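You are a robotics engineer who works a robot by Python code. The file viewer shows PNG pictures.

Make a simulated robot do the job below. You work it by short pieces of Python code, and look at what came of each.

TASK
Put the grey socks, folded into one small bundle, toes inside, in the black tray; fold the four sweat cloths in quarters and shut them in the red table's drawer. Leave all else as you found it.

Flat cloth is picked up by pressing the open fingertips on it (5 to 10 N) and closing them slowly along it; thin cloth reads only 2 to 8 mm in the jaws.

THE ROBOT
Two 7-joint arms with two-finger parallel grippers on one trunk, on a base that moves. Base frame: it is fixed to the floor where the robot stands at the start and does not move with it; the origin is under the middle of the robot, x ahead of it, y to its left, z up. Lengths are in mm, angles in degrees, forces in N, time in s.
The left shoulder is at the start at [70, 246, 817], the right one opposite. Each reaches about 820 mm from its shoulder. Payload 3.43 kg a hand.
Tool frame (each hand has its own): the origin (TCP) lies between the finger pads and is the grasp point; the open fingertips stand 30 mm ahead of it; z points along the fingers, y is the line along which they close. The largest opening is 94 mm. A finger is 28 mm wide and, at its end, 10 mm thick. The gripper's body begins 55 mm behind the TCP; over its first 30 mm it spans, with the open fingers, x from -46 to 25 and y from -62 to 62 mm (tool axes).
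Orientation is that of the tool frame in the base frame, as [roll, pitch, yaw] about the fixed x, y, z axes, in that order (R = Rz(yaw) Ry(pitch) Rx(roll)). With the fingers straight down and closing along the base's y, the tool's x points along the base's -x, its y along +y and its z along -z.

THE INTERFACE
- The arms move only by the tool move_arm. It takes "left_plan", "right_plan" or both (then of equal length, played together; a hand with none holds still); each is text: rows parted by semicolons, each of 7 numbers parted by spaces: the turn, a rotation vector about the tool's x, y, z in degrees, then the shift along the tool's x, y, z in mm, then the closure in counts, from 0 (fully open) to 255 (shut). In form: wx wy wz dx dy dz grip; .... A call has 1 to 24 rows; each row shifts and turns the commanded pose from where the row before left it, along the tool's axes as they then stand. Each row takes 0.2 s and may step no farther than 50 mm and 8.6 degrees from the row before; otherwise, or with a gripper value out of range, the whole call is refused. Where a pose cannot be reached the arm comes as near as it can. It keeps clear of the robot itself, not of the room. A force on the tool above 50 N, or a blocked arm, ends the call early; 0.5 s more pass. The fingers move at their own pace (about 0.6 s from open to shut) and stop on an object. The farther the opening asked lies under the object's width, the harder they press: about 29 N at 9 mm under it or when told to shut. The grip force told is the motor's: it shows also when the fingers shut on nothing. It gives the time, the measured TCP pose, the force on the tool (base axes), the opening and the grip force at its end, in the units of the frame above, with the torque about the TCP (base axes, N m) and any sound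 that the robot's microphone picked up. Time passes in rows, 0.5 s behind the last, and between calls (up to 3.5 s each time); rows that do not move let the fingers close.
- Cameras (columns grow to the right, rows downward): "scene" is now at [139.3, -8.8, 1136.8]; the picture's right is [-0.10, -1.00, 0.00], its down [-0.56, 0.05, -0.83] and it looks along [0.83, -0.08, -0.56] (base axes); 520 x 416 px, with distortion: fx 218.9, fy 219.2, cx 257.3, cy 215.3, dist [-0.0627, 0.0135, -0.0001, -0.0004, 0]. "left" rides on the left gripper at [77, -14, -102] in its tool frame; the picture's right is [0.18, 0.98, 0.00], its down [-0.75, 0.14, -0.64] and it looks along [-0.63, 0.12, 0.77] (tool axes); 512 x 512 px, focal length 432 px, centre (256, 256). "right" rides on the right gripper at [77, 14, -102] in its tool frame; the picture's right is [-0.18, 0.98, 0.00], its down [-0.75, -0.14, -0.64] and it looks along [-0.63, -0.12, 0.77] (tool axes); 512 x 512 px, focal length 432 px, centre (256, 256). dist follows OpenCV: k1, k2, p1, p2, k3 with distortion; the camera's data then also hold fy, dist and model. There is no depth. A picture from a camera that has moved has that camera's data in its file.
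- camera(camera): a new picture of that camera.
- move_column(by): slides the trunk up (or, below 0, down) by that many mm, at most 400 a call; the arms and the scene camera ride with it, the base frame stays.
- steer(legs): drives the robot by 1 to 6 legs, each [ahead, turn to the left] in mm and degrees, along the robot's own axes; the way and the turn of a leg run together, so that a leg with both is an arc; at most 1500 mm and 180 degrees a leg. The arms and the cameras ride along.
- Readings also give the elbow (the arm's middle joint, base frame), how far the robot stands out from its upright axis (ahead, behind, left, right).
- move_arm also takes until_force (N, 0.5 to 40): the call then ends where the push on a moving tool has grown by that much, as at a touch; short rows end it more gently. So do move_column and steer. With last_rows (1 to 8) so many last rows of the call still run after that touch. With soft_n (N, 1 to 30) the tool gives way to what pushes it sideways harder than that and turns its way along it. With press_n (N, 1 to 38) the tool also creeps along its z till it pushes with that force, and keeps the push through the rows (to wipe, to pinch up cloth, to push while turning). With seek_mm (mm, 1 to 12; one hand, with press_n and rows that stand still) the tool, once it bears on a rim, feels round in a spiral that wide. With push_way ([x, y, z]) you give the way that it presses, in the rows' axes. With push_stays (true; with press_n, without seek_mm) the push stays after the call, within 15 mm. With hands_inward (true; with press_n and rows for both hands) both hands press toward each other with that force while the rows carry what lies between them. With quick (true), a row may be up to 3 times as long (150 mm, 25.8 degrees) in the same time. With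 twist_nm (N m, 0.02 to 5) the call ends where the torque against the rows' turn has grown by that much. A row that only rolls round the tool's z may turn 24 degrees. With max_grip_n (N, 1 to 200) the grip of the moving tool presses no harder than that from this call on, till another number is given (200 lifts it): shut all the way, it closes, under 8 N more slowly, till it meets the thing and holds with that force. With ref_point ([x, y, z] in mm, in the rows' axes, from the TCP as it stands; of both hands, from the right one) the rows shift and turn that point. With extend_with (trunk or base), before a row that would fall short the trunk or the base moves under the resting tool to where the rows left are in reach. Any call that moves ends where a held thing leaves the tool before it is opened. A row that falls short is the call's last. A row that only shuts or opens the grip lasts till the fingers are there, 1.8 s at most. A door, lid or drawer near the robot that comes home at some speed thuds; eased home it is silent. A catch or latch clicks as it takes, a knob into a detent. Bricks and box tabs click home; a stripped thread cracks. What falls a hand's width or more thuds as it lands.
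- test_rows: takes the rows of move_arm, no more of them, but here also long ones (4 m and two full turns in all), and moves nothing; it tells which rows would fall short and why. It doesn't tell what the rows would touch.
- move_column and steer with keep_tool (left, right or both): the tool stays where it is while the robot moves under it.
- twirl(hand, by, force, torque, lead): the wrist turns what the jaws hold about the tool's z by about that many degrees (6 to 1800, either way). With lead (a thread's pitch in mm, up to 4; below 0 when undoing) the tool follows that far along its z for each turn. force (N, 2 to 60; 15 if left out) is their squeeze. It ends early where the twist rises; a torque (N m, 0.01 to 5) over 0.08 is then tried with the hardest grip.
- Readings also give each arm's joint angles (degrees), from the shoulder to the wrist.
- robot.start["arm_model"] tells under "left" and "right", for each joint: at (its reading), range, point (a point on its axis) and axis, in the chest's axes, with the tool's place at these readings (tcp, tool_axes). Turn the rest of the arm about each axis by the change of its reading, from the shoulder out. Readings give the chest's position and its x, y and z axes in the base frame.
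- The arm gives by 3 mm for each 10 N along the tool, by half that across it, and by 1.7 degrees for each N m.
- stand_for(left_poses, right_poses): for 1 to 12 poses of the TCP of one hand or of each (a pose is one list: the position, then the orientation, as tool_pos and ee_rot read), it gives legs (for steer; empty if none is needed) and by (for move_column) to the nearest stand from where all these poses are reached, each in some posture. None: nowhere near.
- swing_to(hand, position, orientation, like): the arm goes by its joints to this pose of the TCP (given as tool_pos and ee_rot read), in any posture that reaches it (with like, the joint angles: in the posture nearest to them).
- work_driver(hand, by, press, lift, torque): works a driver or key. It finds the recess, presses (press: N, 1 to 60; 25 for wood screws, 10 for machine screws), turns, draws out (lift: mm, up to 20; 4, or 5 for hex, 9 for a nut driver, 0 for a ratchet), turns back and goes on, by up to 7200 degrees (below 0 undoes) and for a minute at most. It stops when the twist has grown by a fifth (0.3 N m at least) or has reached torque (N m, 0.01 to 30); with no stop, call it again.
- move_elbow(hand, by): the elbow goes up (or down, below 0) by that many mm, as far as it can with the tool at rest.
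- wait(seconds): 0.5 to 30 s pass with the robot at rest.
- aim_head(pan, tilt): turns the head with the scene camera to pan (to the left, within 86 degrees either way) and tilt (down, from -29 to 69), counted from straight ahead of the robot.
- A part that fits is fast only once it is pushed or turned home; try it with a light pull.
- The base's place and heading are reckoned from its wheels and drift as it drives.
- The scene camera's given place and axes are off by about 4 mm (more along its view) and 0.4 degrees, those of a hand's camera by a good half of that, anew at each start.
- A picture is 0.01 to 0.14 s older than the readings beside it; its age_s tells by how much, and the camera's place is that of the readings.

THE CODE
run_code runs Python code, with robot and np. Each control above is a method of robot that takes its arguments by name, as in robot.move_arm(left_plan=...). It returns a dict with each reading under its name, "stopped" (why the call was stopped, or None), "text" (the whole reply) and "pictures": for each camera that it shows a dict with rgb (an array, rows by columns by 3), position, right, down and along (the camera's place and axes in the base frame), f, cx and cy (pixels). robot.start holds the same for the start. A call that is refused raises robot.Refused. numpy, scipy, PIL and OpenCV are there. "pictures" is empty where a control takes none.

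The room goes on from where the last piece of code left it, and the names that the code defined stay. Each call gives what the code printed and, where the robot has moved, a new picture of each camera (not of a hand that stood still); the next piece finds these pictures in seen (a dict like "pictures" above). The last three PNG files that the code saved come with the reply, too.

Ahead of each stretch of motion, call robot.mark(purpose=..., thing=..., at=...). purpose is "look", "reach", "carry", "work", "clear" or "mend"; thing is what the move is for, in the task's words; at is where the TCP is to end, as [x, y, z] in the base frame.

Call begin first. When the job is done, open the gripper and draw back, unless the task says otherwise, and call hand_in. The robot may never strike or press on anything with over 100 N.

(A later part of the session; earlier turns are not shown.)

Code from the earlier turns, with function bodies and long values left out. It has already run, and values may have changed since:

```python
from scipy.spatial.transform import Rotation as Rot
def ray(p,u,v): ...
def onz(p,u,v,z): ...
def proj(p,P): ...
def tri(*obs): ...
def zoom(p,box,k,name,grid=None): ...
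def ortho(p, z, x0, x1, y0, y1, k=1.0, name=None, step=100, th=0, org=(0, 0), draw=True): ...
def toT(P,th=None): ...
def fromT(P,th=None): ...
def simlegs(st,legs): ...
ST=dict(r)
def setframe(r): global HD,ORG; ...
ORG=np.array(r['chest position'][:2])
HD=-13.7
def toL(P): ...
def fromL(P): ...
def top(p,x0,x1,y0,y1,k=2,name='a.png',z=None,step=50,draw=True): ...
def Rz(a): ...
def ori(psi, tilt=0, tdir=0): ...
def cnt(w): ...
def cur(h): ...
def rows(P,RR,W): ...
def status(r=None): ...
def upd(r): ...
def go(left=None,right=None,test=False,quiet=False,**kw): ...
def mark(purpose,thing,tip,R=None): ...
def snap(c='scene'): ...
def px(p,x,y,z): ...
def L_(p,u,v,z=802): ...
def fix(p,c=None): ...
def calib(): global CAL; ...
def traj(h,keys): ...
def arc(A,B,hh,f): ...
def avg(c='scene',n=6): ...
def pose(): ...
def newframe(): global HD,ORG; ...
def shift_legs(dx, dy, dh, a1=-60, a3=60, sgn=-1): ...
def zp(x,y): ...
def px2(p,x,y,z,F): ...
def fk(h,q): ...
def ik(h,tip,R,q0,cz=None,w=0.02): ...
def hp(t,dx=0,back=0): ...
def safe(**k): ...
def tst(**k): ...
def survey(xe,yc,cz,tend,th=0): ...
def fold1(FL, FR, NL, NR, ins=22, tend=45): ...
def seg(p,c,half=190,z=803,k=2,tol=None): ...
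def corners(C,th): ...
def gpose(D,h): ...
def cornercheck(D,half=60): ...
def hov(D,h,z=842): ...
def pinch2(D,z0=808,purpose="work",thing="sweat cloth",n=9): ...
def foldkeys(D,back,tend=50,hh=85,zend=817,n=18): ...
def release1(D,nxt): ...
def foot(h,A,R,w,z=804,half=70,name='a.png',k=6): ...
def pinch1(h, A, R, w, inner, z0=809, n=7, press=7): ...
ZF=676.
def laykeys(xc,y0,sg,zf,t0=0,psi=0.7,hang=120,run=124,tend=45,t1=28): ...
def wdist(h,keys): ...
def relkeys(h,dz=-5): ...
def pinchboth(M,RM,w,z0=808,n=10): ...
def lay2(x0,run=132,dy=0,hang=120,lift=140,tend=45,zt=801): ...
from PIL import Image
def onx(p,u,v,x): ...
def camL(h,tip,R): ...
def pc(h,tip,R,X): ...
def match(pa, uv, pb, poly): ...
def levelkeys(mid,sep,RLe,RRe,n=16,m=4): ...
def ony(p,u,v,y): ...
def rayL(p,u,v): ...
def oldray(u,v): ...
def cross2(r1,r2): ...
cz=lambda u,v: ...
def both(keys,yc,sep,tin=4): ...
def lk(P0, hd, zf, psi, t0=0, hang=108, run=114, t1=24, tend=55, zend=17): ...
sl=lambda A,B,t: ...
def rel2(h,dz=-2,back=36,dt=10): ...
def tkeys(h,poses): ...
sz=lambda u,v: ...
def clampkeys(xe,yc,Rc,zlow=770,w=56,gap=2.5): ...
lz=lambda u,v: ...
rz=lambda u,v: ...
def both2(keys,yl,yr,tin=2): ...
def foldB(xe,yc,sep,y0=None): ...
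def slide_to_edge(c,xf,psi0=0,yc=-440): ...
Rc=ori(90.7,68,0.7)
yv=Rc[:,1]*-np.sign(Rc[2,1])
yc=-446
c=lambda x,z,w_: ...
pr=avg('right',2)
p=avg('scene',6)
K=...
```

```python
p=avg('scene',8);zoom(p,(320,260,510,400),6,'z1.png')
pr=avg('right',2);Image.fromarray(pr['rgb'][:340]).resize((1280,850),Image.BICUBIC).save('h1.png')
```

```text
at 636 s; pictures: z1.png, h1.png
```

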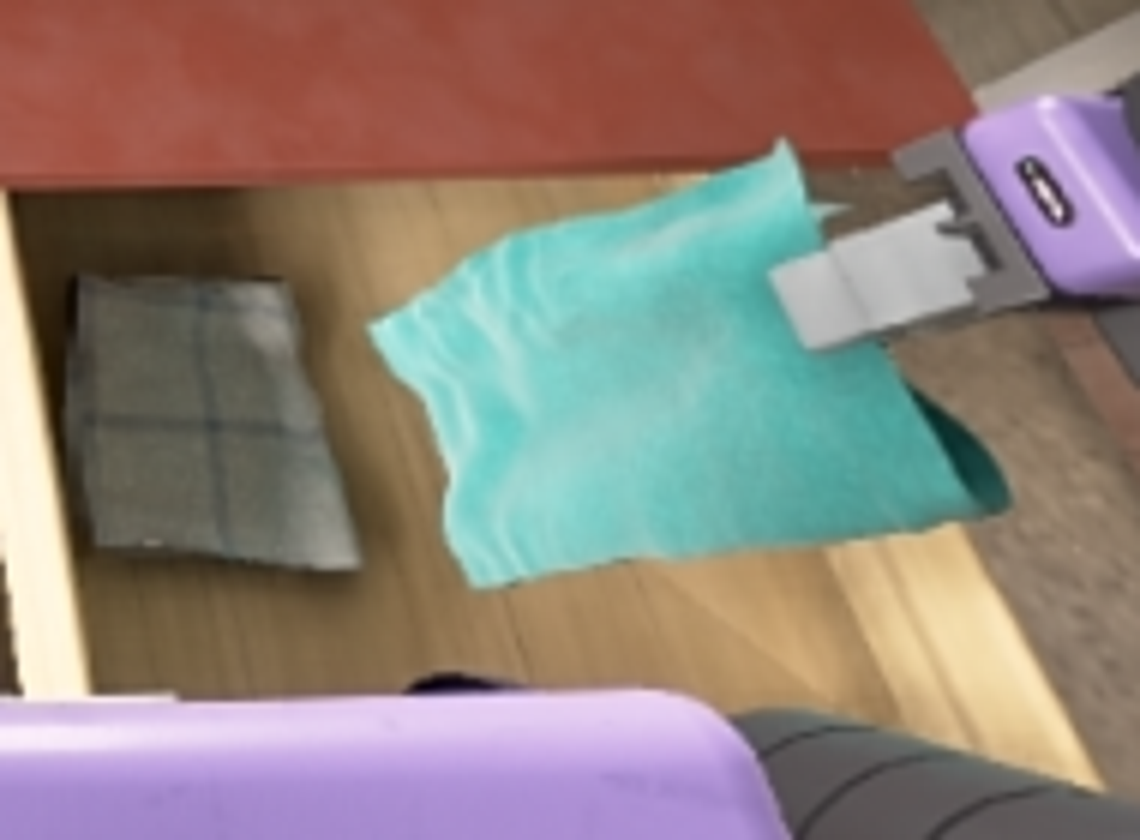

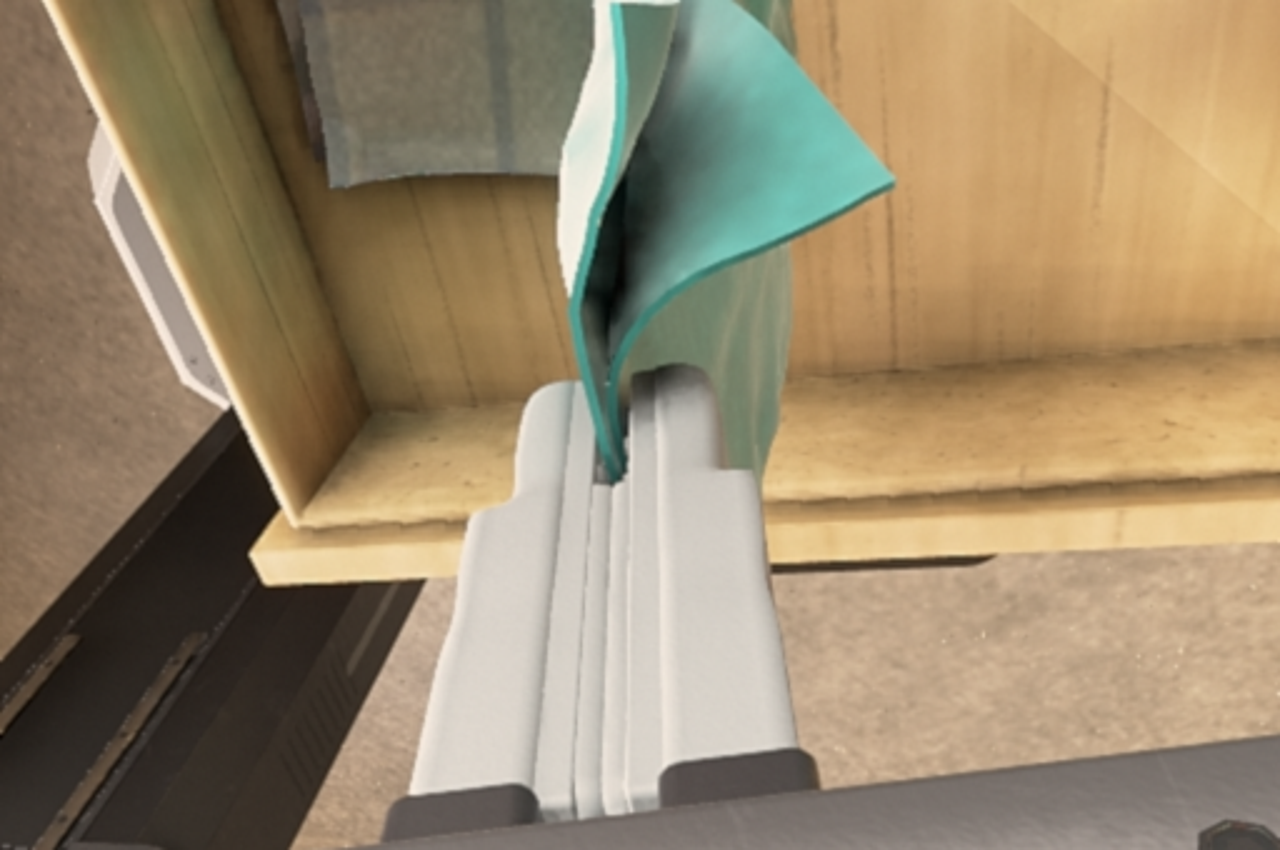

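```python
status()
```

```text
left tip [470.4 200.5 899.9] z [0.0, -0.18, -0.98] y [1.0, -0.0, 0.0] F [ 0.8  0.7 -0.2] w 46.4 gf 0.0 q [135.2, 39.7, 28.7, 111.6, -39.3, -56.0, -36.3] elb [ 251.5  420.  1298. ]
right tip [ 240.2 -432.1  975.2] z [-0.0, 0.17, -0.98] y [0.01, -0.98, -0.17] F [ 0.4 -0.5 -0.5] w 2.7 gf 28.9 q [101.7, 129.0, 91.0, 137.5, -33.1, -125.8, -125.8] elb [ -86.2 -490.6 1120. ]
t 635.3 stopped None chest [  -0.    -0.4 1151.5]
TEXT ["right joints allow a turn about the tool's z of: [340.0, -70.0]"]
at 636 s; pictures: none, as the robot has not moved
```

```python
s=avg('scene');zoom(s,(0,0,520,416),2,'a.png');r_=avg('right',3);zoom(r_,(0,0,512,512),1.5,'b.png')
top(s,650,1000,-500,50,2,'c.png')
```

```text
at 636 s; pictures: a.png, b.png, c.png
```

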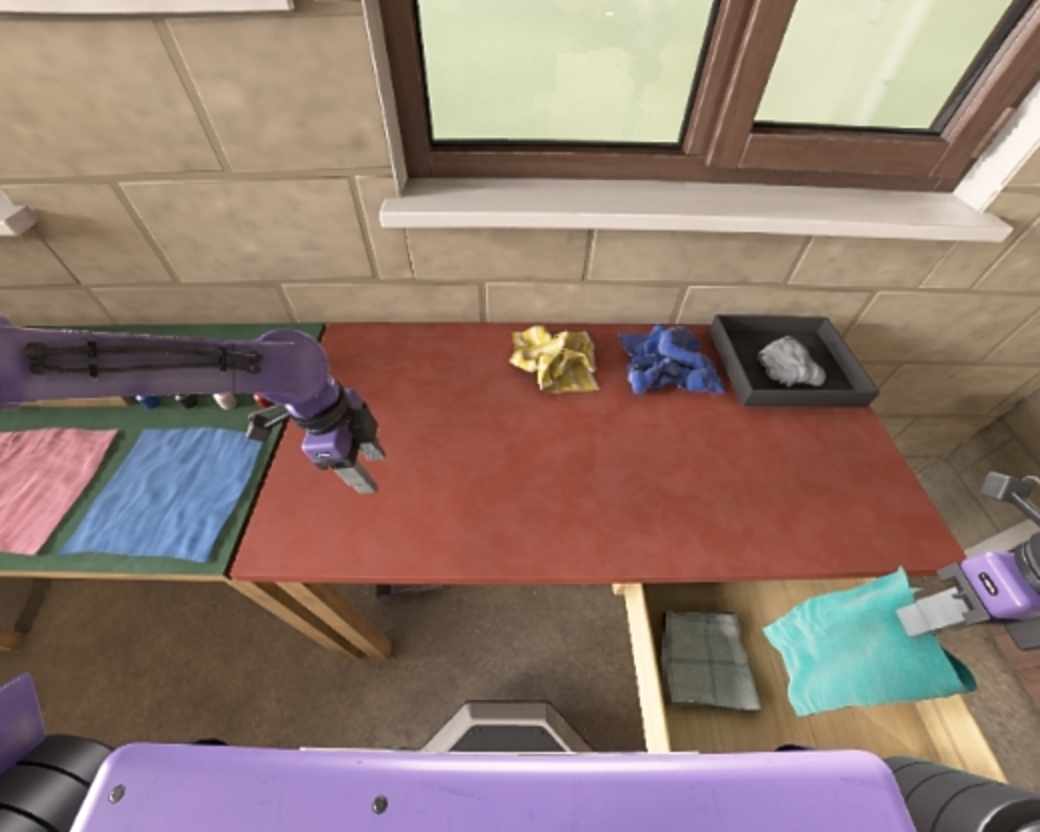

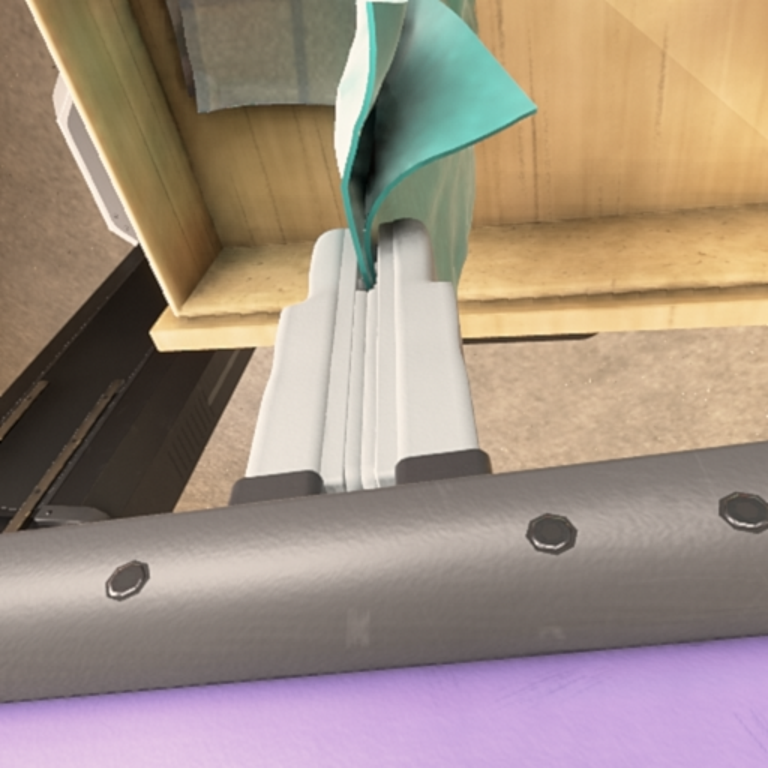

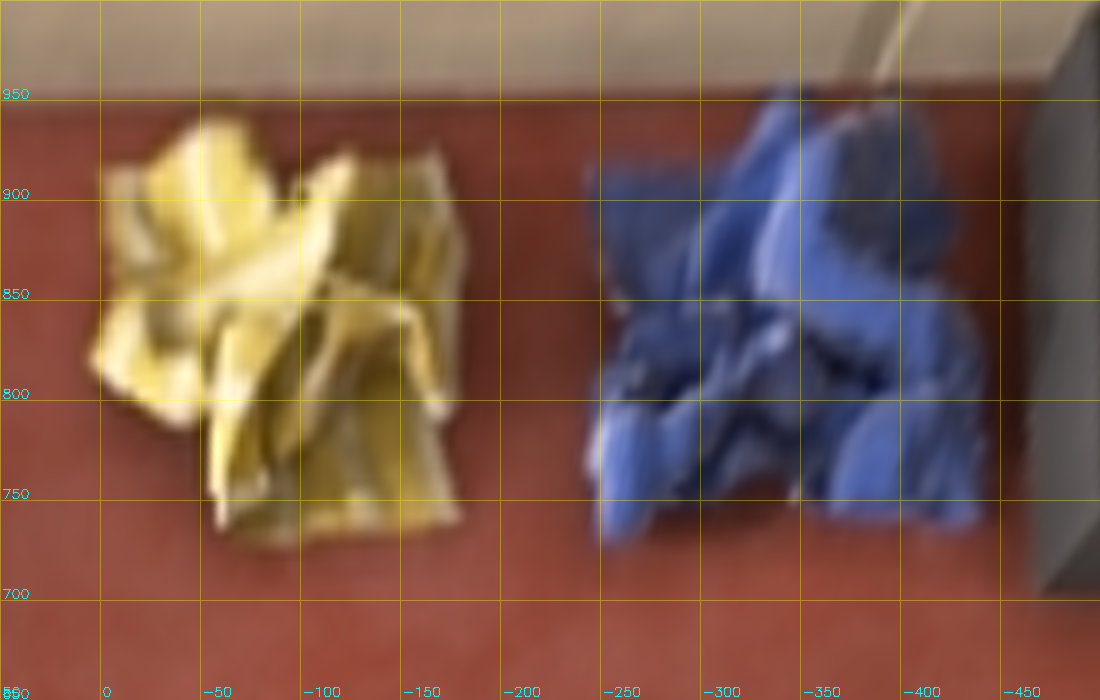

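```python
xc=239
def dk(y,H,t): 
    return (xc,y,ZF+H), ori(180.7,abs(t),90.7 if t<0 else -89.3)
K=[]
for n,y,H,t in [(2,-428,278,-7),(4,-424,256,-4),(8,-482,238,0),(10,-518,216,0),(14,-564,170,0),(18,-598,126,0)]:
    p,R=dk(y,H,t);K.append((n,p,R,0))
mark('work','teal sweat cloth',K[-1][1],K[-1][2])
r=safe(right=K)
s=avg('scene',4);zoom(s,(300,250,520,416),4,'a.png');top(s,50,400,-700,-200,2,'c.png',z=ZF)
```

```text
left tip [470.4 200.5 899.9] z [0.0, -0.18, -0.98] y [1.0, -0.0, 0.0] F [0.8 0.7 0.1] w 46.4 gf 0.0 q [135.3, 39.7, 28.7, 111.6, -39.2, -56.1, -36.3] elb [ 251.5  420.  1297. ]
right tip [ 239.5 -598.6  802.5] z [0.0, -0.0, -1.0] y [0.01, -1.0, 0.0] F [-0.2 -0.6 -0.2] w 2.7 gf 29.8 q [119.3, 131.5, 56.7, 109.4, -78.4, -105.1, -163.3] elb [ -73.1 -479.9 1052. ]
t 640.3 stopped None chest [  -0.    -0.4 1150.6]
TEXT ["right joints allow a turn about the tool's z of: [340.0, -10.0]"]
at 640 s; pictures: scene, right, a.png, c.png
```

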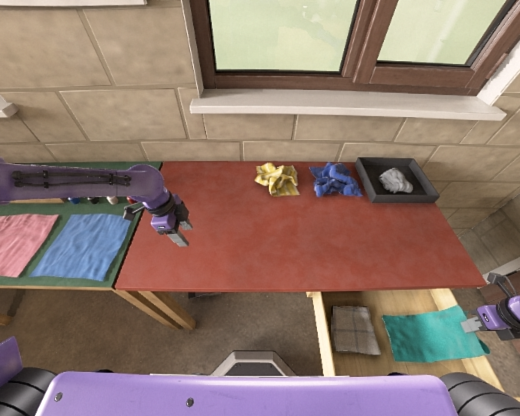

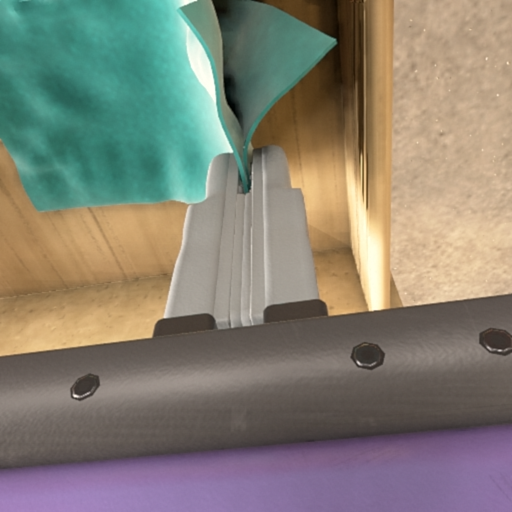

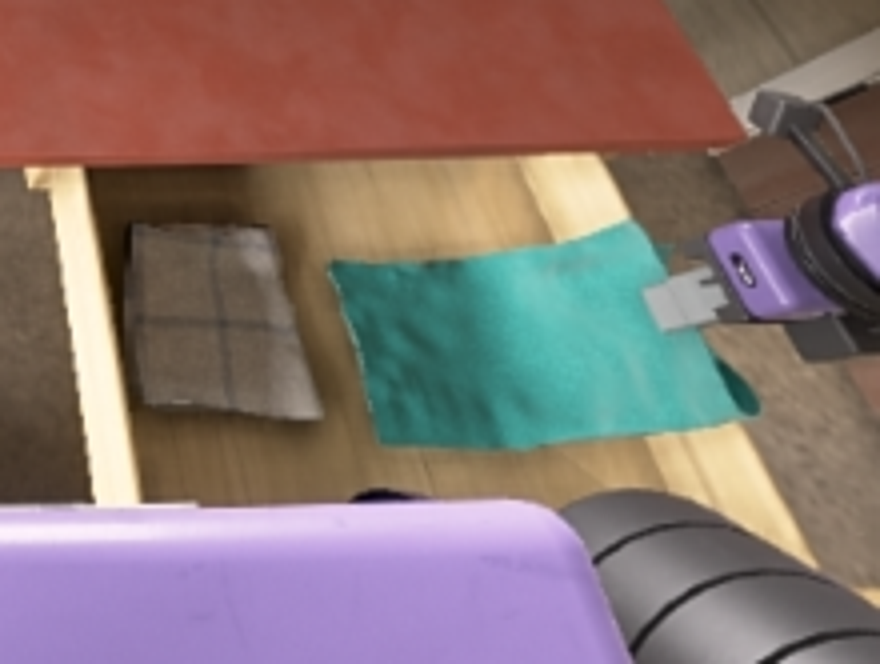

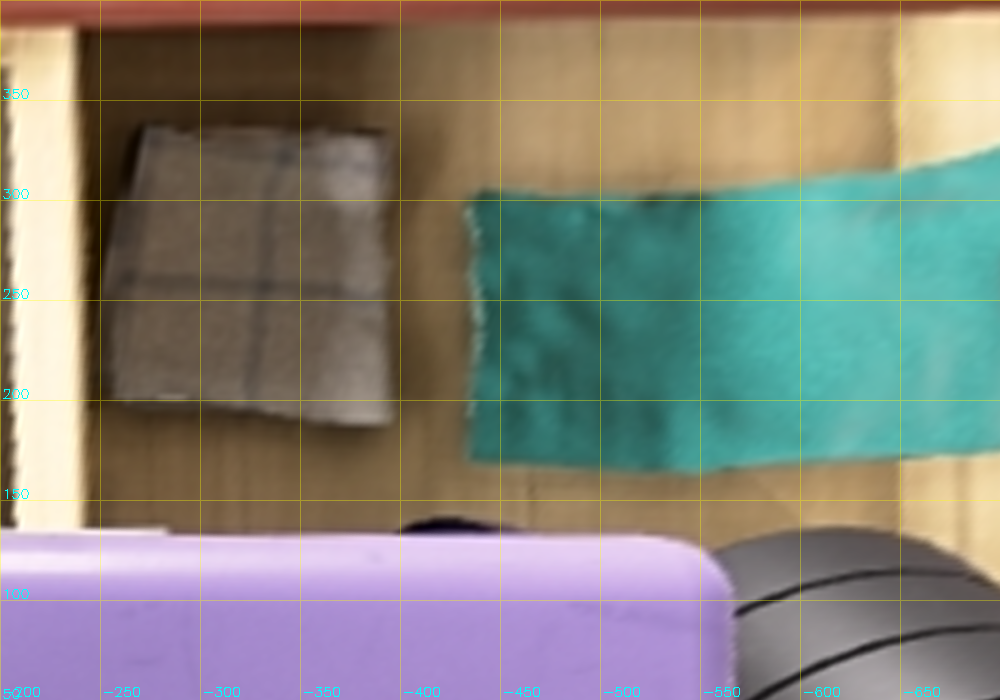

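```python
yE=-435;xc=238
K=[]
for n,o,H,t in [(3,139,122,0),(6,106,115,9),(9,76,98,20),(12,54,72,31),(15,41,42,41),(18,34,15,47)]:
    p,R=dk(yE-o,H,t);K.append((n,p,R,0))
mark('work','teal sweat cloth',K[-1][1],K[-1][2])
r=safe(right=K)
s=avg('scene',4);zoom(s,(300,250,520,416),4,'a.png');top(s,50,400,-700,-200,2,'c.png',z=ZF)
```

```text
left tip [470.4 200.7 899.9] z [0.0, -0.18, -0.98] y [1.0, -0.0, 0.0] F [ 0.8  0.6 -0.2] w 46.4 gf 0.1 q [135.2, 39.7, 28.7, 111.6, -39.3, -56.0, -36.3] elb [ 251.5  420.  1298. ]
right tip [ 238.1 -468.7  692. ] z [0.01, -0.73, -0.68] y [0.01, -0.68, 0.73] F [-1.  -1.9  1.2] w 2.7 gf 28.9 q [144.1, 124.6, -16.1, 122.0, -142.6, -121.7, -95.5] elb [  -7.8 -480.4  996. ]
t 644.4 stopped None chest [   0.    -0.2 1151.3]
TEXT ["right joints allow a turn about the tool's z of: [290.0, -90.0]"]
at 644 s; pictures: scene, right, a.png, c.png
```

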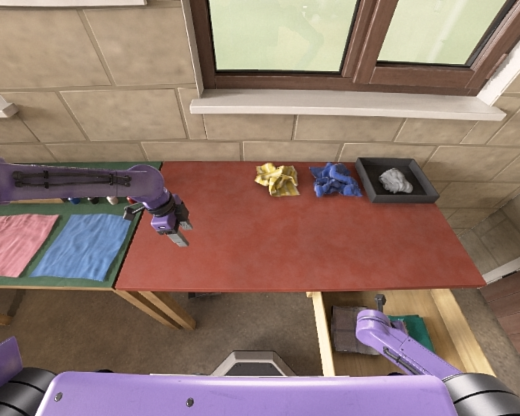

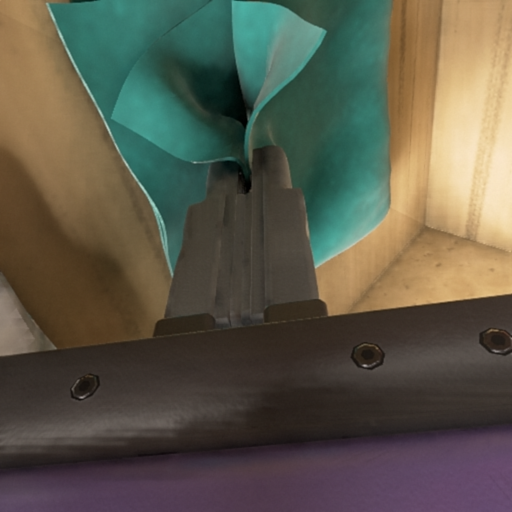

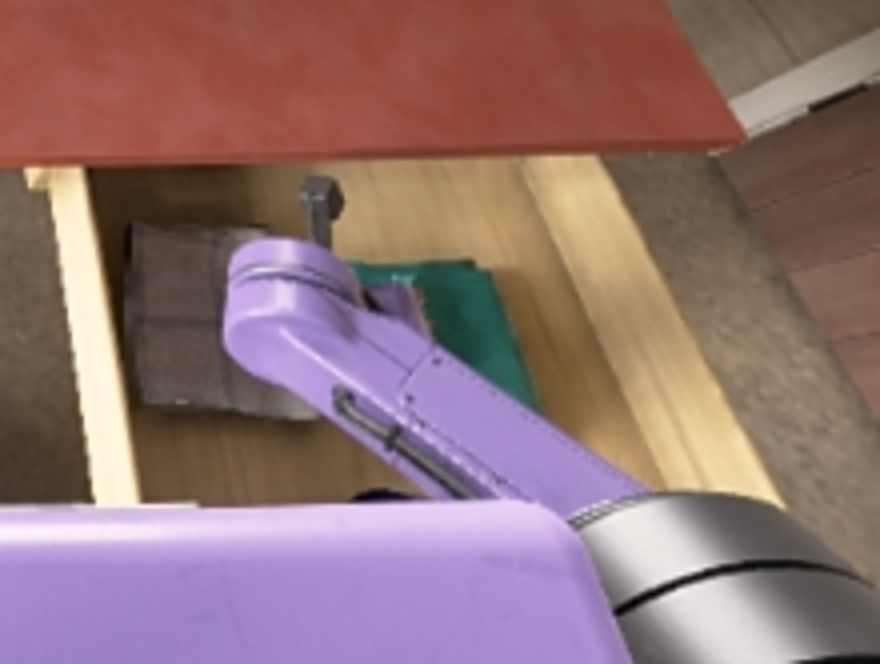

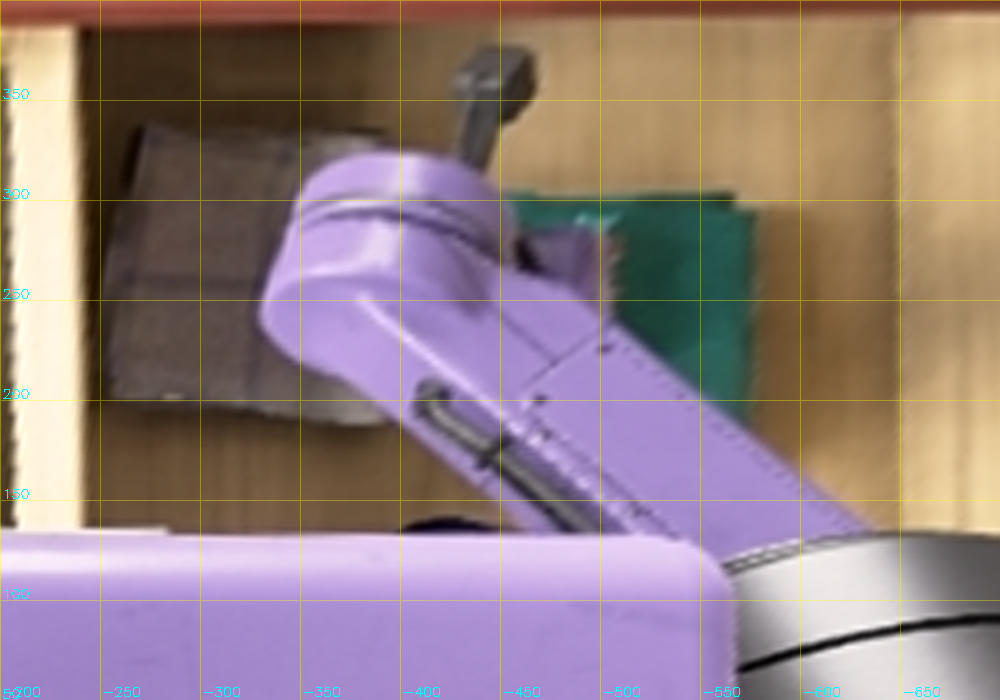

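```python
p,R=cur('right')
mark('clear','teal sweat cloth',(238,-400,860))
u=R[:,1]*np.sign(R[2,1]);a=p+[0,8,-3];b=a+8*u
K=[(2,a,R,0),(4,b,R,18),(8,b+[0,36,8],ori(180.7,52,-89.3),18),(11,(238,-400,770),ori(180.7,35,-89.3),26),(16,(250,-400,880),ori(170,8,-89.3),40)]
r=safe(right=K)
s=avg('scene',4);zoom(s,(300,250,520,416),4,'a.png');top(s,50,400,-700,-200,2,'c.png',z=ZF)
```

```text
right max step [30.4  5.8]
right hand would fall short: row 12, 13, 14, 15, 16 (row 12: joint 4 at its end (1 is at the shoulder); short by 15.0 mm and 3.0 degrees; the last pose is in reach with the trunk moved by 100.0 mm; with extend_with the robot looks for a place from which the rows are in reach)

Traceback (most recent call last):
  File "code200", line 5, in <module>
    r=safe(right=K)
  File "code42", line 8, in safe
    print(buf.getvalue());raise RuntimeError('not in reach, nothing moved')
                          ^^^^^^^^^^^^^^^^^^^^^^^^^^^^^^^^^^^^^^^^^^^^^^^^^
RuntimeError: not in reach, nothing moved
at 644 s; pictures: scene
```

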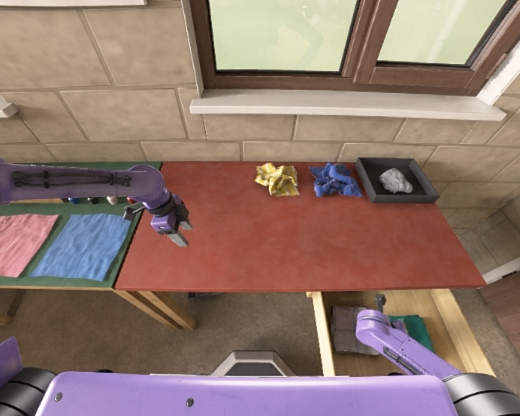

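```python
p,R=cur('right')
mark('clear','teal sweat cloth',(380,-440,900))
u=R[:,1]*np.sign(R[2,1]);a=p+[0,8,-3];b=a+8*u
K=[(2,a,R,0),(4,b,R,18),(8,b+[0,36,8],ori(180.7,52,-89.3),18),(11,(240,-420,750),ori(180.7,32,-89.3),26),(15,(275,-445,840),ori(166,6,-89.3),40),(21,(400,-430,920),ori(120,0,-89.3),50)]
r=safe(right=K)
s=avg('scene',4);zoom(s,(300,250,520,416),4,'a.png');top(s,50,400,-700,-200,2,'c.png',z=ZF)
```

```text
left tip [470.4 200.6 899.9] z [0.0, -0.18, -0.98] y [1.0, -0.0, 0.0] F [ 0.6  0.1 -0.3] w 46.4 gf 0.1 q [135.2, 39.7, 28.6, 111.6, -39.4, -56.0, -36.3] elb [ 252.4  420.2 1298. ]
right tip [ 399.7 -428.7  919.6] z [-0.0, -0.0, -1.0] y [-0.86, -0.5, 0.0] F [-0.2 -1.  -0.9] w 50.5 gf 0.0 q [127.6, 94.2, 51.7, 117.2, -56.9, -110.3, -60.6] elb [  82.8 -537.1 1139. ]
t 649.1 stopped None chest [  -0.    -0.3 1151.8]
TEXT ["right joints allow a turn about the tool's z of: [230.0, -110.0]"]
at 649 s; pictures: scene, right, a.png, c.png
```

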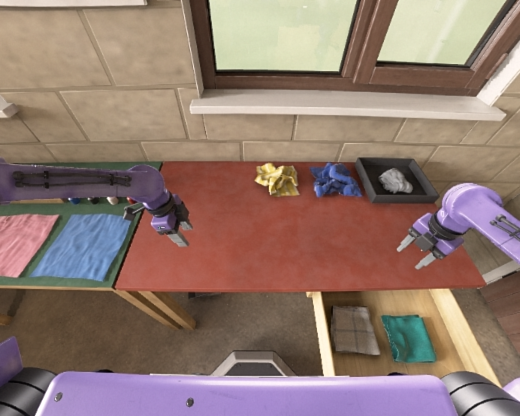

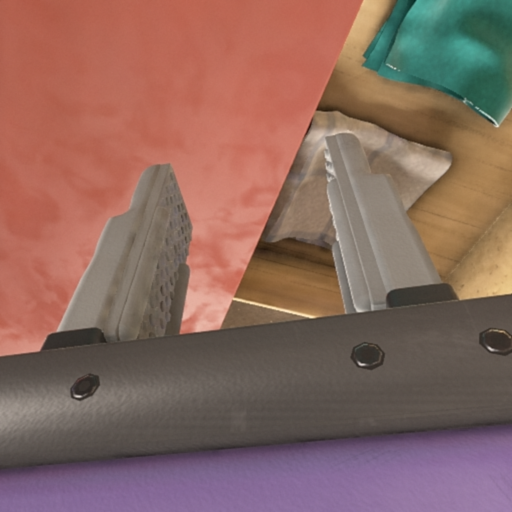

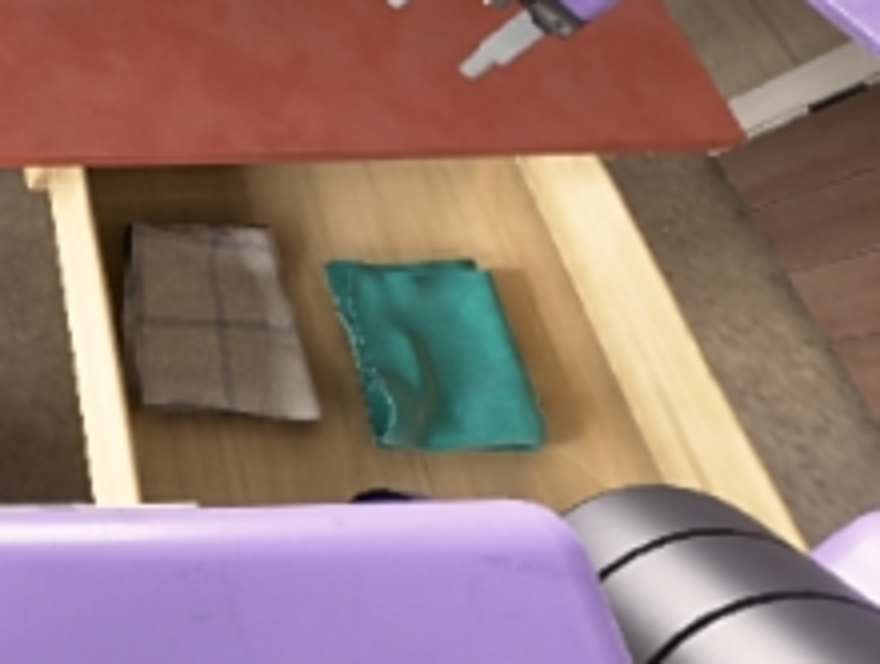

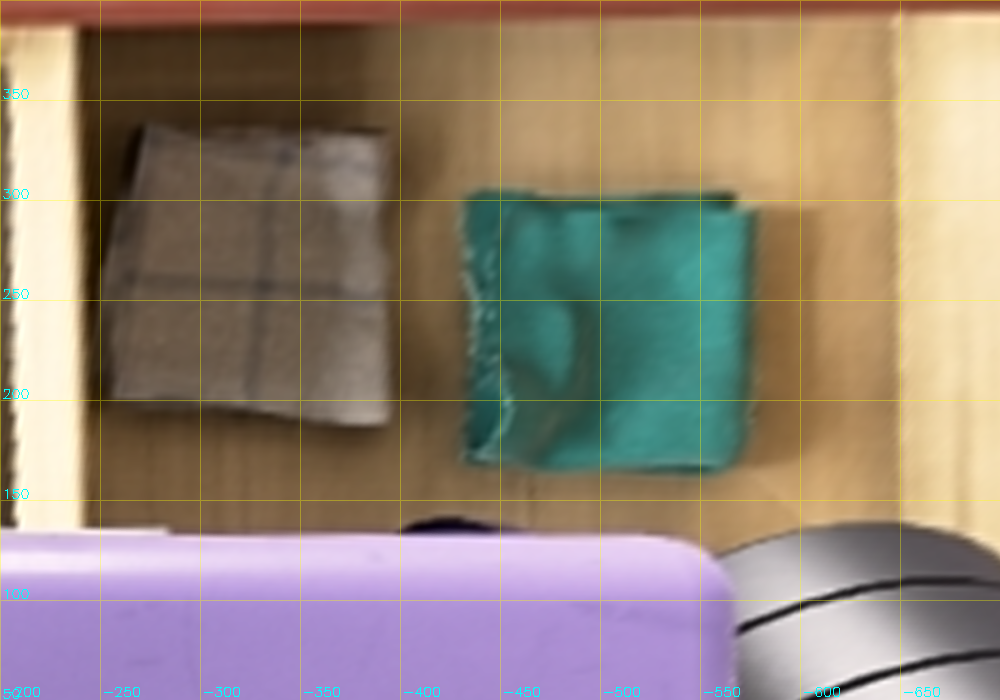

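```python
T=(610,-215,905);R=ori(8,5,0)
mark('reach','yellow striped sweat cloth',T,R)
r=safe(right=[(8,(520,-330,925),ori(62,0,0),70),(16,T,R,80)])
pr=avg('right',4);zoom(pr,(0,0,512,300),2.4,'a.png');s=avg('scene',8);zoom(s,(245,150,370,210),9,'b.png')
```

```text
left tip [470.3 200.5 900. ] z [0.0, -0.18, -0.98] y [1.0, -0.0, 0.0] F [ 0.4  0.3 -0.4] w 46.4 gf 0.0 q [135.3, 39.7, 28.7, 111.6, -39.2, -56.2, -36.3] elb [ 251.5  420.  1297. ]
right tip [ 608.7 -215.   904.8] z [0.09, 0.0, -1.0] y [-0.14, 0.99, -0.01] F [ 0.2 -1.2 -0.9] w 80.5 gf 0.0 q [115.9, 29.0, 44.8, 79.0, -42.5, -72.4, 47.9] elb [ 315.9 -369.3 1246. ]
t 652.8 stopped None chest [  -0.    -0.4 1150.5]
TEXT ["right joints allow a turn about the tool's z of: [180.0, -230.0]"]
at 653 s; pictures: scene, right, a.png, b.png
```

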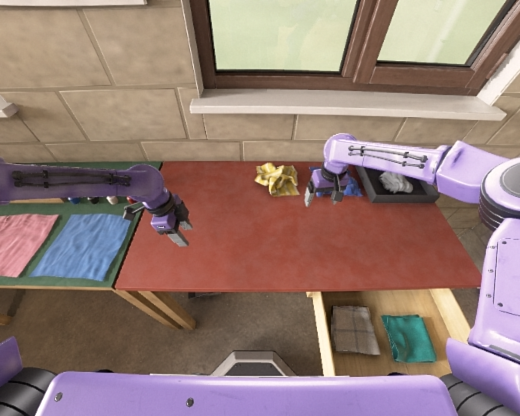

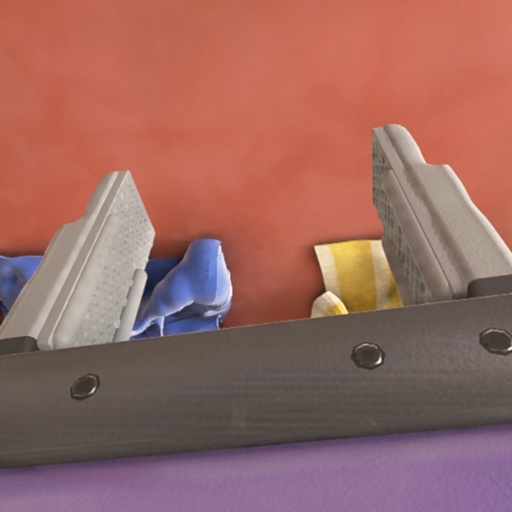

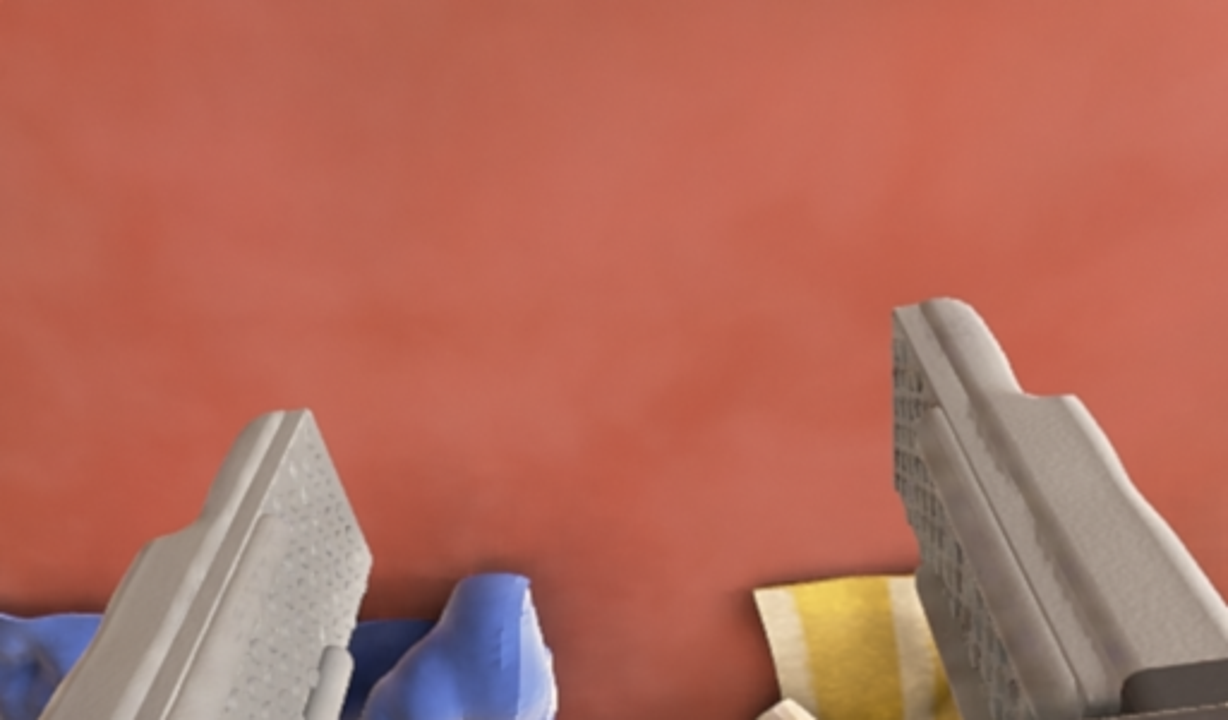

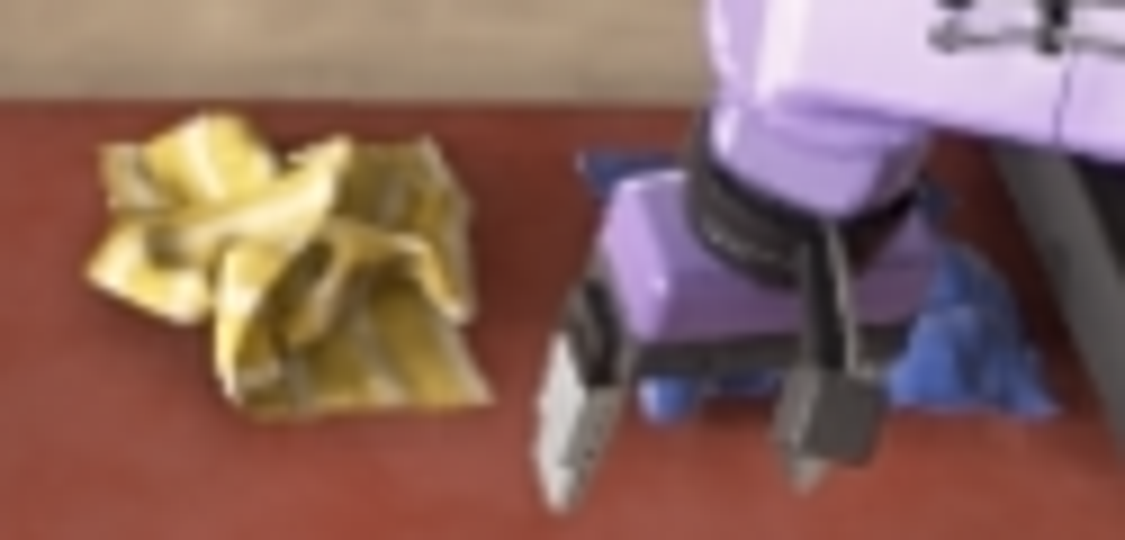

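```python
zoom(pr,(290,220,420,330),8,'a.png')
X,e=tri((pr,314.5,245.5),(s,245+493/9,150+402/9));print(toL(X).round(1),e)
print(L_(pr,314.5,245.5),L_(s,245+493/9,150+402/9))
top(pr,680,830,-460,-60,3,'c.png')
```

```text
[ 731.  -179.5  808.4] [1.5, 1.5]
[ 739.3 -178.4  802. ] [ 735.1 -180.9  802. ]
at 653 s; pictures: a.png, c.png
```

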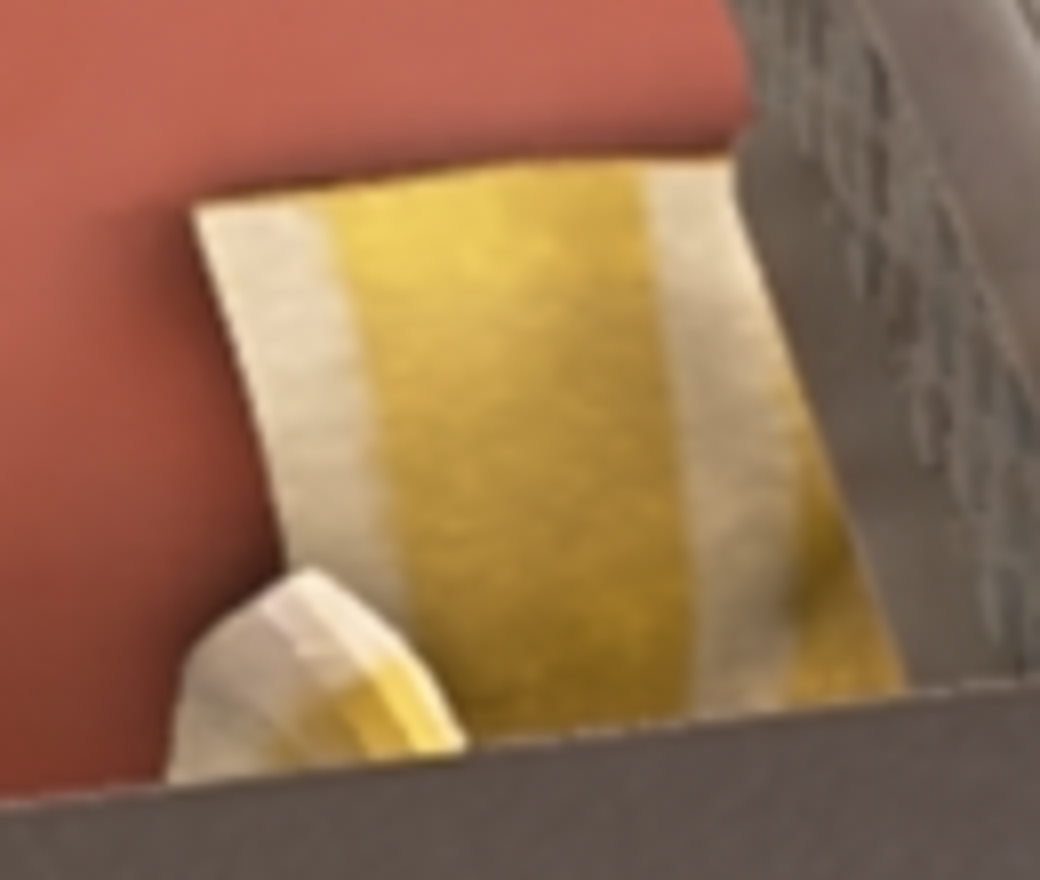

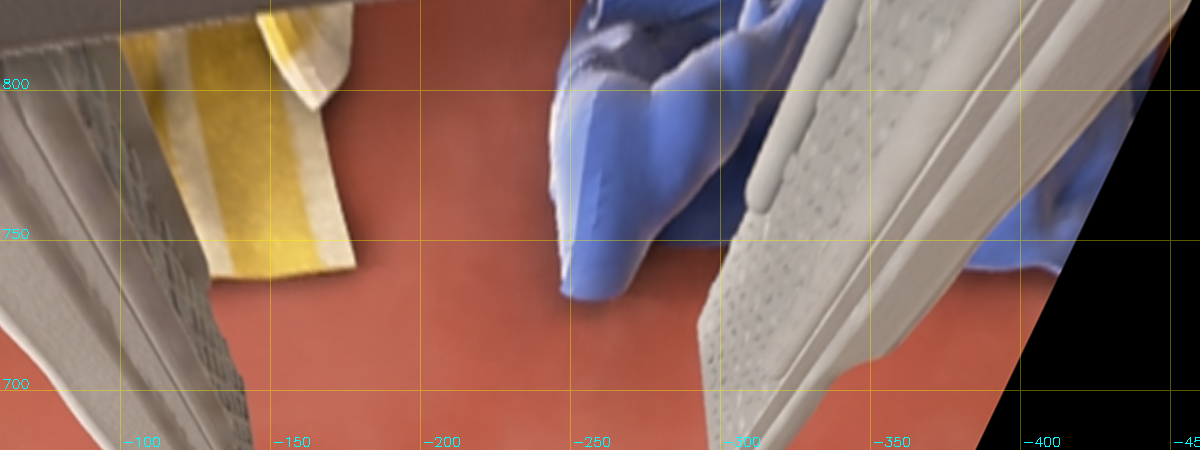

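```python
print(tkeys('right',[((740,-140,850),ori(10,25,10)),((765,-126,807),ori(10,25,10)),((660,-90,802),ori(-15,3,-15)),((520,-10,802),ori(-60)),((381,96,802),ori(-87))]))
for y in (120,150,180):
  print('L',y,tkeys('left',[((380,220,880),ori(-89.3,35,.7)),((315,y,835),ori(-89.3,68,.7)),((320,y,806),ori(-89.3,68,.7)),((350,y,799),ori(-89.3,68,.7)),((368,y,925),ori(-89.3,30,.7))]))
for y in (-40,-70,-100,-130):
  print('R',y,tkeys('right',[((480,-150,880),ori(45,0,.7)),((378,y,862),ori(90.7,38,.7)),((320,y,835),ori(90.7,68,.7)),((322,y,806),ori(90.7,68,.7)),((352,y,799),ori(90.7,68,.7)),((368,y,925),ori(90.7,30,.7))]))
print({k:v for k,v in ST.items() if 'stand' in k or 'out' in k})
```

```text
right hand would fall short: row 2, 5 (row 2: the arm is stretched; short by 4.0 mm and 0.0 degrees; another posture of the arm reaches the last pose; with extend_with the robot looks for a place from which the rows are in reach)
L 120 left hand would fall short: row 1, 2, 3, 4, 5 (row 1: joint 4 at its end (1 is at the shoulder); short by 32.0 mm and 10.0 degrees; the last pose is in reach with the trunk moved by 100.0 mm; with extend_with the robot looks for a place from which the rows are in reach)
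L 150 left hand would fall short: row 1, 2, 3, 4, 5 (row 1: joint 4 at its end (1 is at the shoulder); short by 32.0 mm and 10.0 degrees; the last pose is in reach with the trunk moved by -200.0 mm; with extend_with the robot looks for a place from which the rows are in reach)
L 180 left hand would fall short: row 1, 2, 3, 4, 5 (row 1: joint 4 at its end (1 is at the shoulder); short by 32.0 mm and 10.0 degrees; the last pose is in reach with the trunk moved by -200.0 mm; with extend_with the robot looks for a place from which the rows are in reach)
R -40 right hand would fall short: row 3, 4, 5, 6 (row 3: the arm would meet the robot's body; short by 43.0 mm and 16.0 degrees; another posture of the arm reaches the last pose; with extend_with the robot looks for a place from which the rows are in reach)
R -70 right hand would fall short: row 3, 4, 5, 6 (row 3: the arm would meet the robot's body; short by 43.0 mm and 16.0 degrees; another posture of the arm reaches the last pose; with extend_with the robot looks for a place from which the rows are in reach)
R -100 right hand would fall short: row 3, 4, 6 (row 3: joint 4 at its end (1 is at the shoulder); short by 77.0 mm and 29.0 degrees; the last pose is in reach with the trunk moved by 50.0 mm; with extend_with the robot looks for a place from which the rows are in reach)
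R -130 right hand would fall short: row 2, 3, 4, 5, 6 (row 2: joint 4 at its end (1 is at the shoulder); short by 15.0 mm and 7.0 degrees; the last pose is in reach with the trunk moved by 100.0 mm; with extend_with the robot looks for a place from which the rows are in reach)
{'stands out': [650.0, 270.0, 500.0, 450.0], "left joints allow a turn about the tool's z of": [150.0, -280.0], "right joints allow a turn about the tool's z of": [180.0, -230.0], 'right hand out of reach, approached as far as the arm can': 'row 9 (row 9: joint 5, 7 at its end (1 is at the shoulder); short by 12.0 mm and 3.0 degrees)'}
at 653 s; pictures: scene
```

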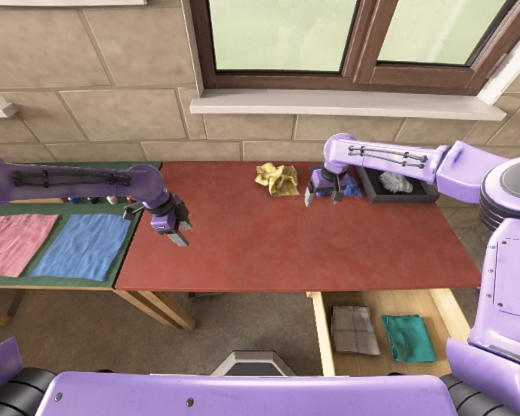

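```python
for dx in (70,100,130):
  print('dx',dx)
  for y in (130,):
    print(' L',y,tkeys('left',[((420+dx,190,870),ori(-89.3,25,.7)),((350+dx,y+20,850),ori(-89.3,50,.7)),((318+dx,y,830),ori(-89.3,68,.7)),((320+dx,y,806),ori(-89.3,68,.7)),((350+dx,y,799),ori(-89.3,68,.7)),((368+dx,y,925),ori(-89.3,30,.7))])[:170])
  for y in (-60,-110):
    print(' R',y,tkeys('right',[((420+dx,-130,880),ori(45,10,.7)),((378+dx,y,862),ori(90.7,38,.7)),((320+dx,y,835),ori(90.7,68,.7)),((322+dx,y,806),ori(90.7,68,.7)),((352+dx,y,799),ori(90.7,68,.7)),((368+dx,y,925),ori(90.7,30,.7))])[:170])
for ps,xy in ((-87,(381,60)),(-87,(381,30)),(-80,(381,96))):
  print(tkeys('right',[((740,-140,850),ori(10,29,10)),((765,-126,807),ori(10,29,10)),((660,-90,802),ori(-15,3,-15)),((520,-30,802),ori(-60)),((*xy,802),ori(ps))])[:150])
```

```text
dx 70
 L 130 every row is in reach
 R -60 every row is in reach
 R -110 every row is in reach
dx 100
 L 130 every row is in reach
 R -60 every row is in reach
 R -110 every row is in reach
dx 130
 L 130 every row is in reach
 R -60 every row is in reach
 R -110 every row is in reach
every row is in reach
every row is in reach
every row is in reach
at 653 s; pictures: scene
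```

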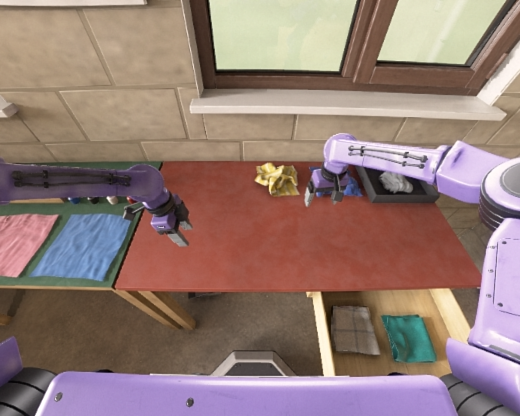

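```python
def pose(tip,R):
    tcp=fromL(np.array(tip,float)-30*R[:,2]);Rb=Rz(HD)@R
    return [*map(float,tcp),*map(float,Rot.from_matrix(Rb).as_euler('xyz',degrees=True))]
print(HD,ORG)
Lp=[pose(t,ori(-89.3,68,.7)) for t in [(318,130,830),(320,130,806),(350,130,799)]]
Rp=[pose(t,ori(90.7,68,.7)) for t in [(320,-100,830),(322,-100,806),(352,-100,799)]]
print(robot.stand_for(left_poses=Lp,right_poses=Rp)['text'])
```

```text
-11.051500956892898 [586.7 610. ]
legs: []
by: 0.0
at 653 s; pictures: scene
```

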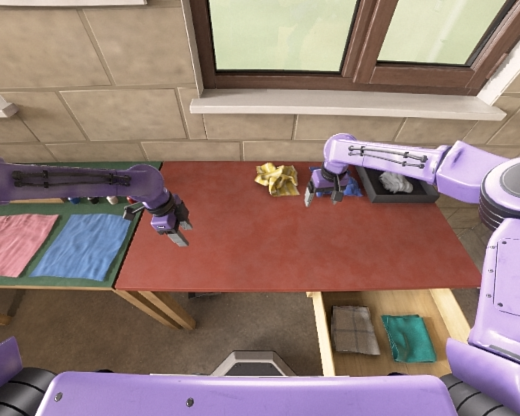

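```python
RLc=lambda t:ori(-89.3,t,.7);RRc=lambda t:ori(90.7,t,.7)
for y in (100,130):
    K=[(5,(440,y+30,850),RLc(25),40),(10,(372,y,822),RLc(52),36),(14,(318,y,816),RLc(68),32),(16,(320,y,800),RLc(68),32),(19,(350,y,799),RLc(68),20),(24,(420,y,860),RLc(45),20)]
    print(wdist('left',K));go(left=K,test=True)
for y in (-70,-100,-120):
    K=[(8,(470,y-30,860),ori(70,15,.7),40),(13,(380,y,822),RRc(50),36),(17,(320,y,816),RRc(68),32),(19,(322,y,800),RRc(68),32),(21,(352,y,799),RRc(68),20),(24,(400,y,840),RRc(55),20)]
    print(wdist('right',K));go(right=K,test=True)
```

```text
[401. 380. 360. 343. 329. 317. 302. 290. 281. 276. 275. 275. 278. 284.
 296. 303. 310. 312. 314. 317. 305. 291. 281. 277. 279.]
left max step [25.2  5.4]
every row is in reach
[401. 379. 358. 339. 322. 308. 291. 277. 267. 261. 260. 260. 263. 270.
 282. 290. 297. 299. 301. 304. 291. 277. 266. 262. 264.]
left max step [25.2  5.4]
every row is in reach
[520. 503. 486. 467. 449. 431. 413. 397. 381. 351. 327. 310. 298. 292.
 290. 291. 298. 309. 316. 323. 326. 330. 317. 303. 294.]
right max step [27.3  8.1]
every row is in reach
[520. 503. 485. 466. 446. 426. 406. 388. 370. 339. 313. 294. 282. 275.
 273. 274. 281. 294. 301. 308. 311. 315. 302. 287. 278.]
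right max step [27.3  8.1]
every row is in reach
[520. 503. 484. 464. 444. 423. 403. 383. 364. 332. 304. 284. 272. 265.
 263. 264. 272. 284. 292. 299. 302. 306. 293. 277. 268.]
right max step [27.3  8.1]
every row is in reach
at 653 s; pictures: scene
```

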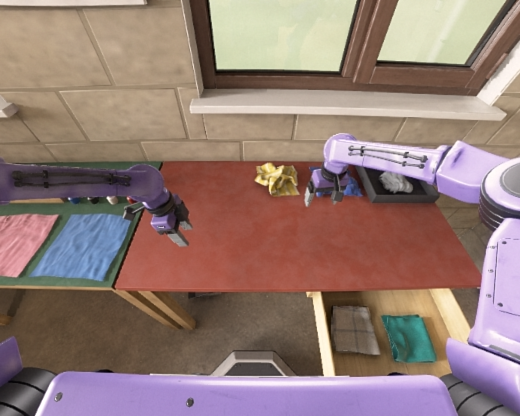

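```python
R0=ori(10,29,10)
mark('reach','yellow striped sweat cloth',(765,-126,812),R0)
r=safe(right=[(6,(735,-140,850),ori(10,24,10),30),(10,(763,-126,813),R0,24)],quiet=True)
p_,_=cur('right');print(p_)
mark('work','yellow striped sweat cloth',(420,50,802))
r=go(press_n=5,right=[(4,p_,None,24),(10,(668,-88,p_[2]-6),ori(-14,3,-14),24),(16,(555,-22,p_[2]-7),ori(-52),24),(21,(462,30,p_[2]-7),ori(-79),24),(24,(420,50,p_[2]-7),ori(-87),24)])
s=avg('scene',6);top(s,300,750,-250,200,2,'c.png')
```

```text
[ 762.8 -126.3  812.5]
left tip [470.1 201.  899.5] z [0.0, -0.18, -0.98] y [1.0, -0.0, 0.0] F [ 0.7  0.3 -0.1] w 46.4 gf 0.0 q [135.2, 39.7, 28.7, 111.6, -39.3, -56.1, -36.3] elb [ 251.5  420.  1297. ]
right tip [ 758.7 -123.3  808.4] z [0.4, 0.05, -0.91] y [-0.09, 1.0, 0.01] F [ 1.9 -1.3  4. ] w 23.5 gf 0.2 q [81.3, -4.1, 53.7, 14.3, -46.3, -57.9, 28.8] elb [ 350.6 -202.5 1090. ]
t 657.6 stopped None chest [  -0.3    0.3 1150.7]
TEXT ['right hand out of reach, approached as far as the arm can: row 6 (row 6: the arm is stretched; short by 10.0 mm and 5.0 degrees)', "right joints allow a turn about the tool's z of: [0.0, 0.0]"]
at 658 s; pictures: scene, right, c.png
```

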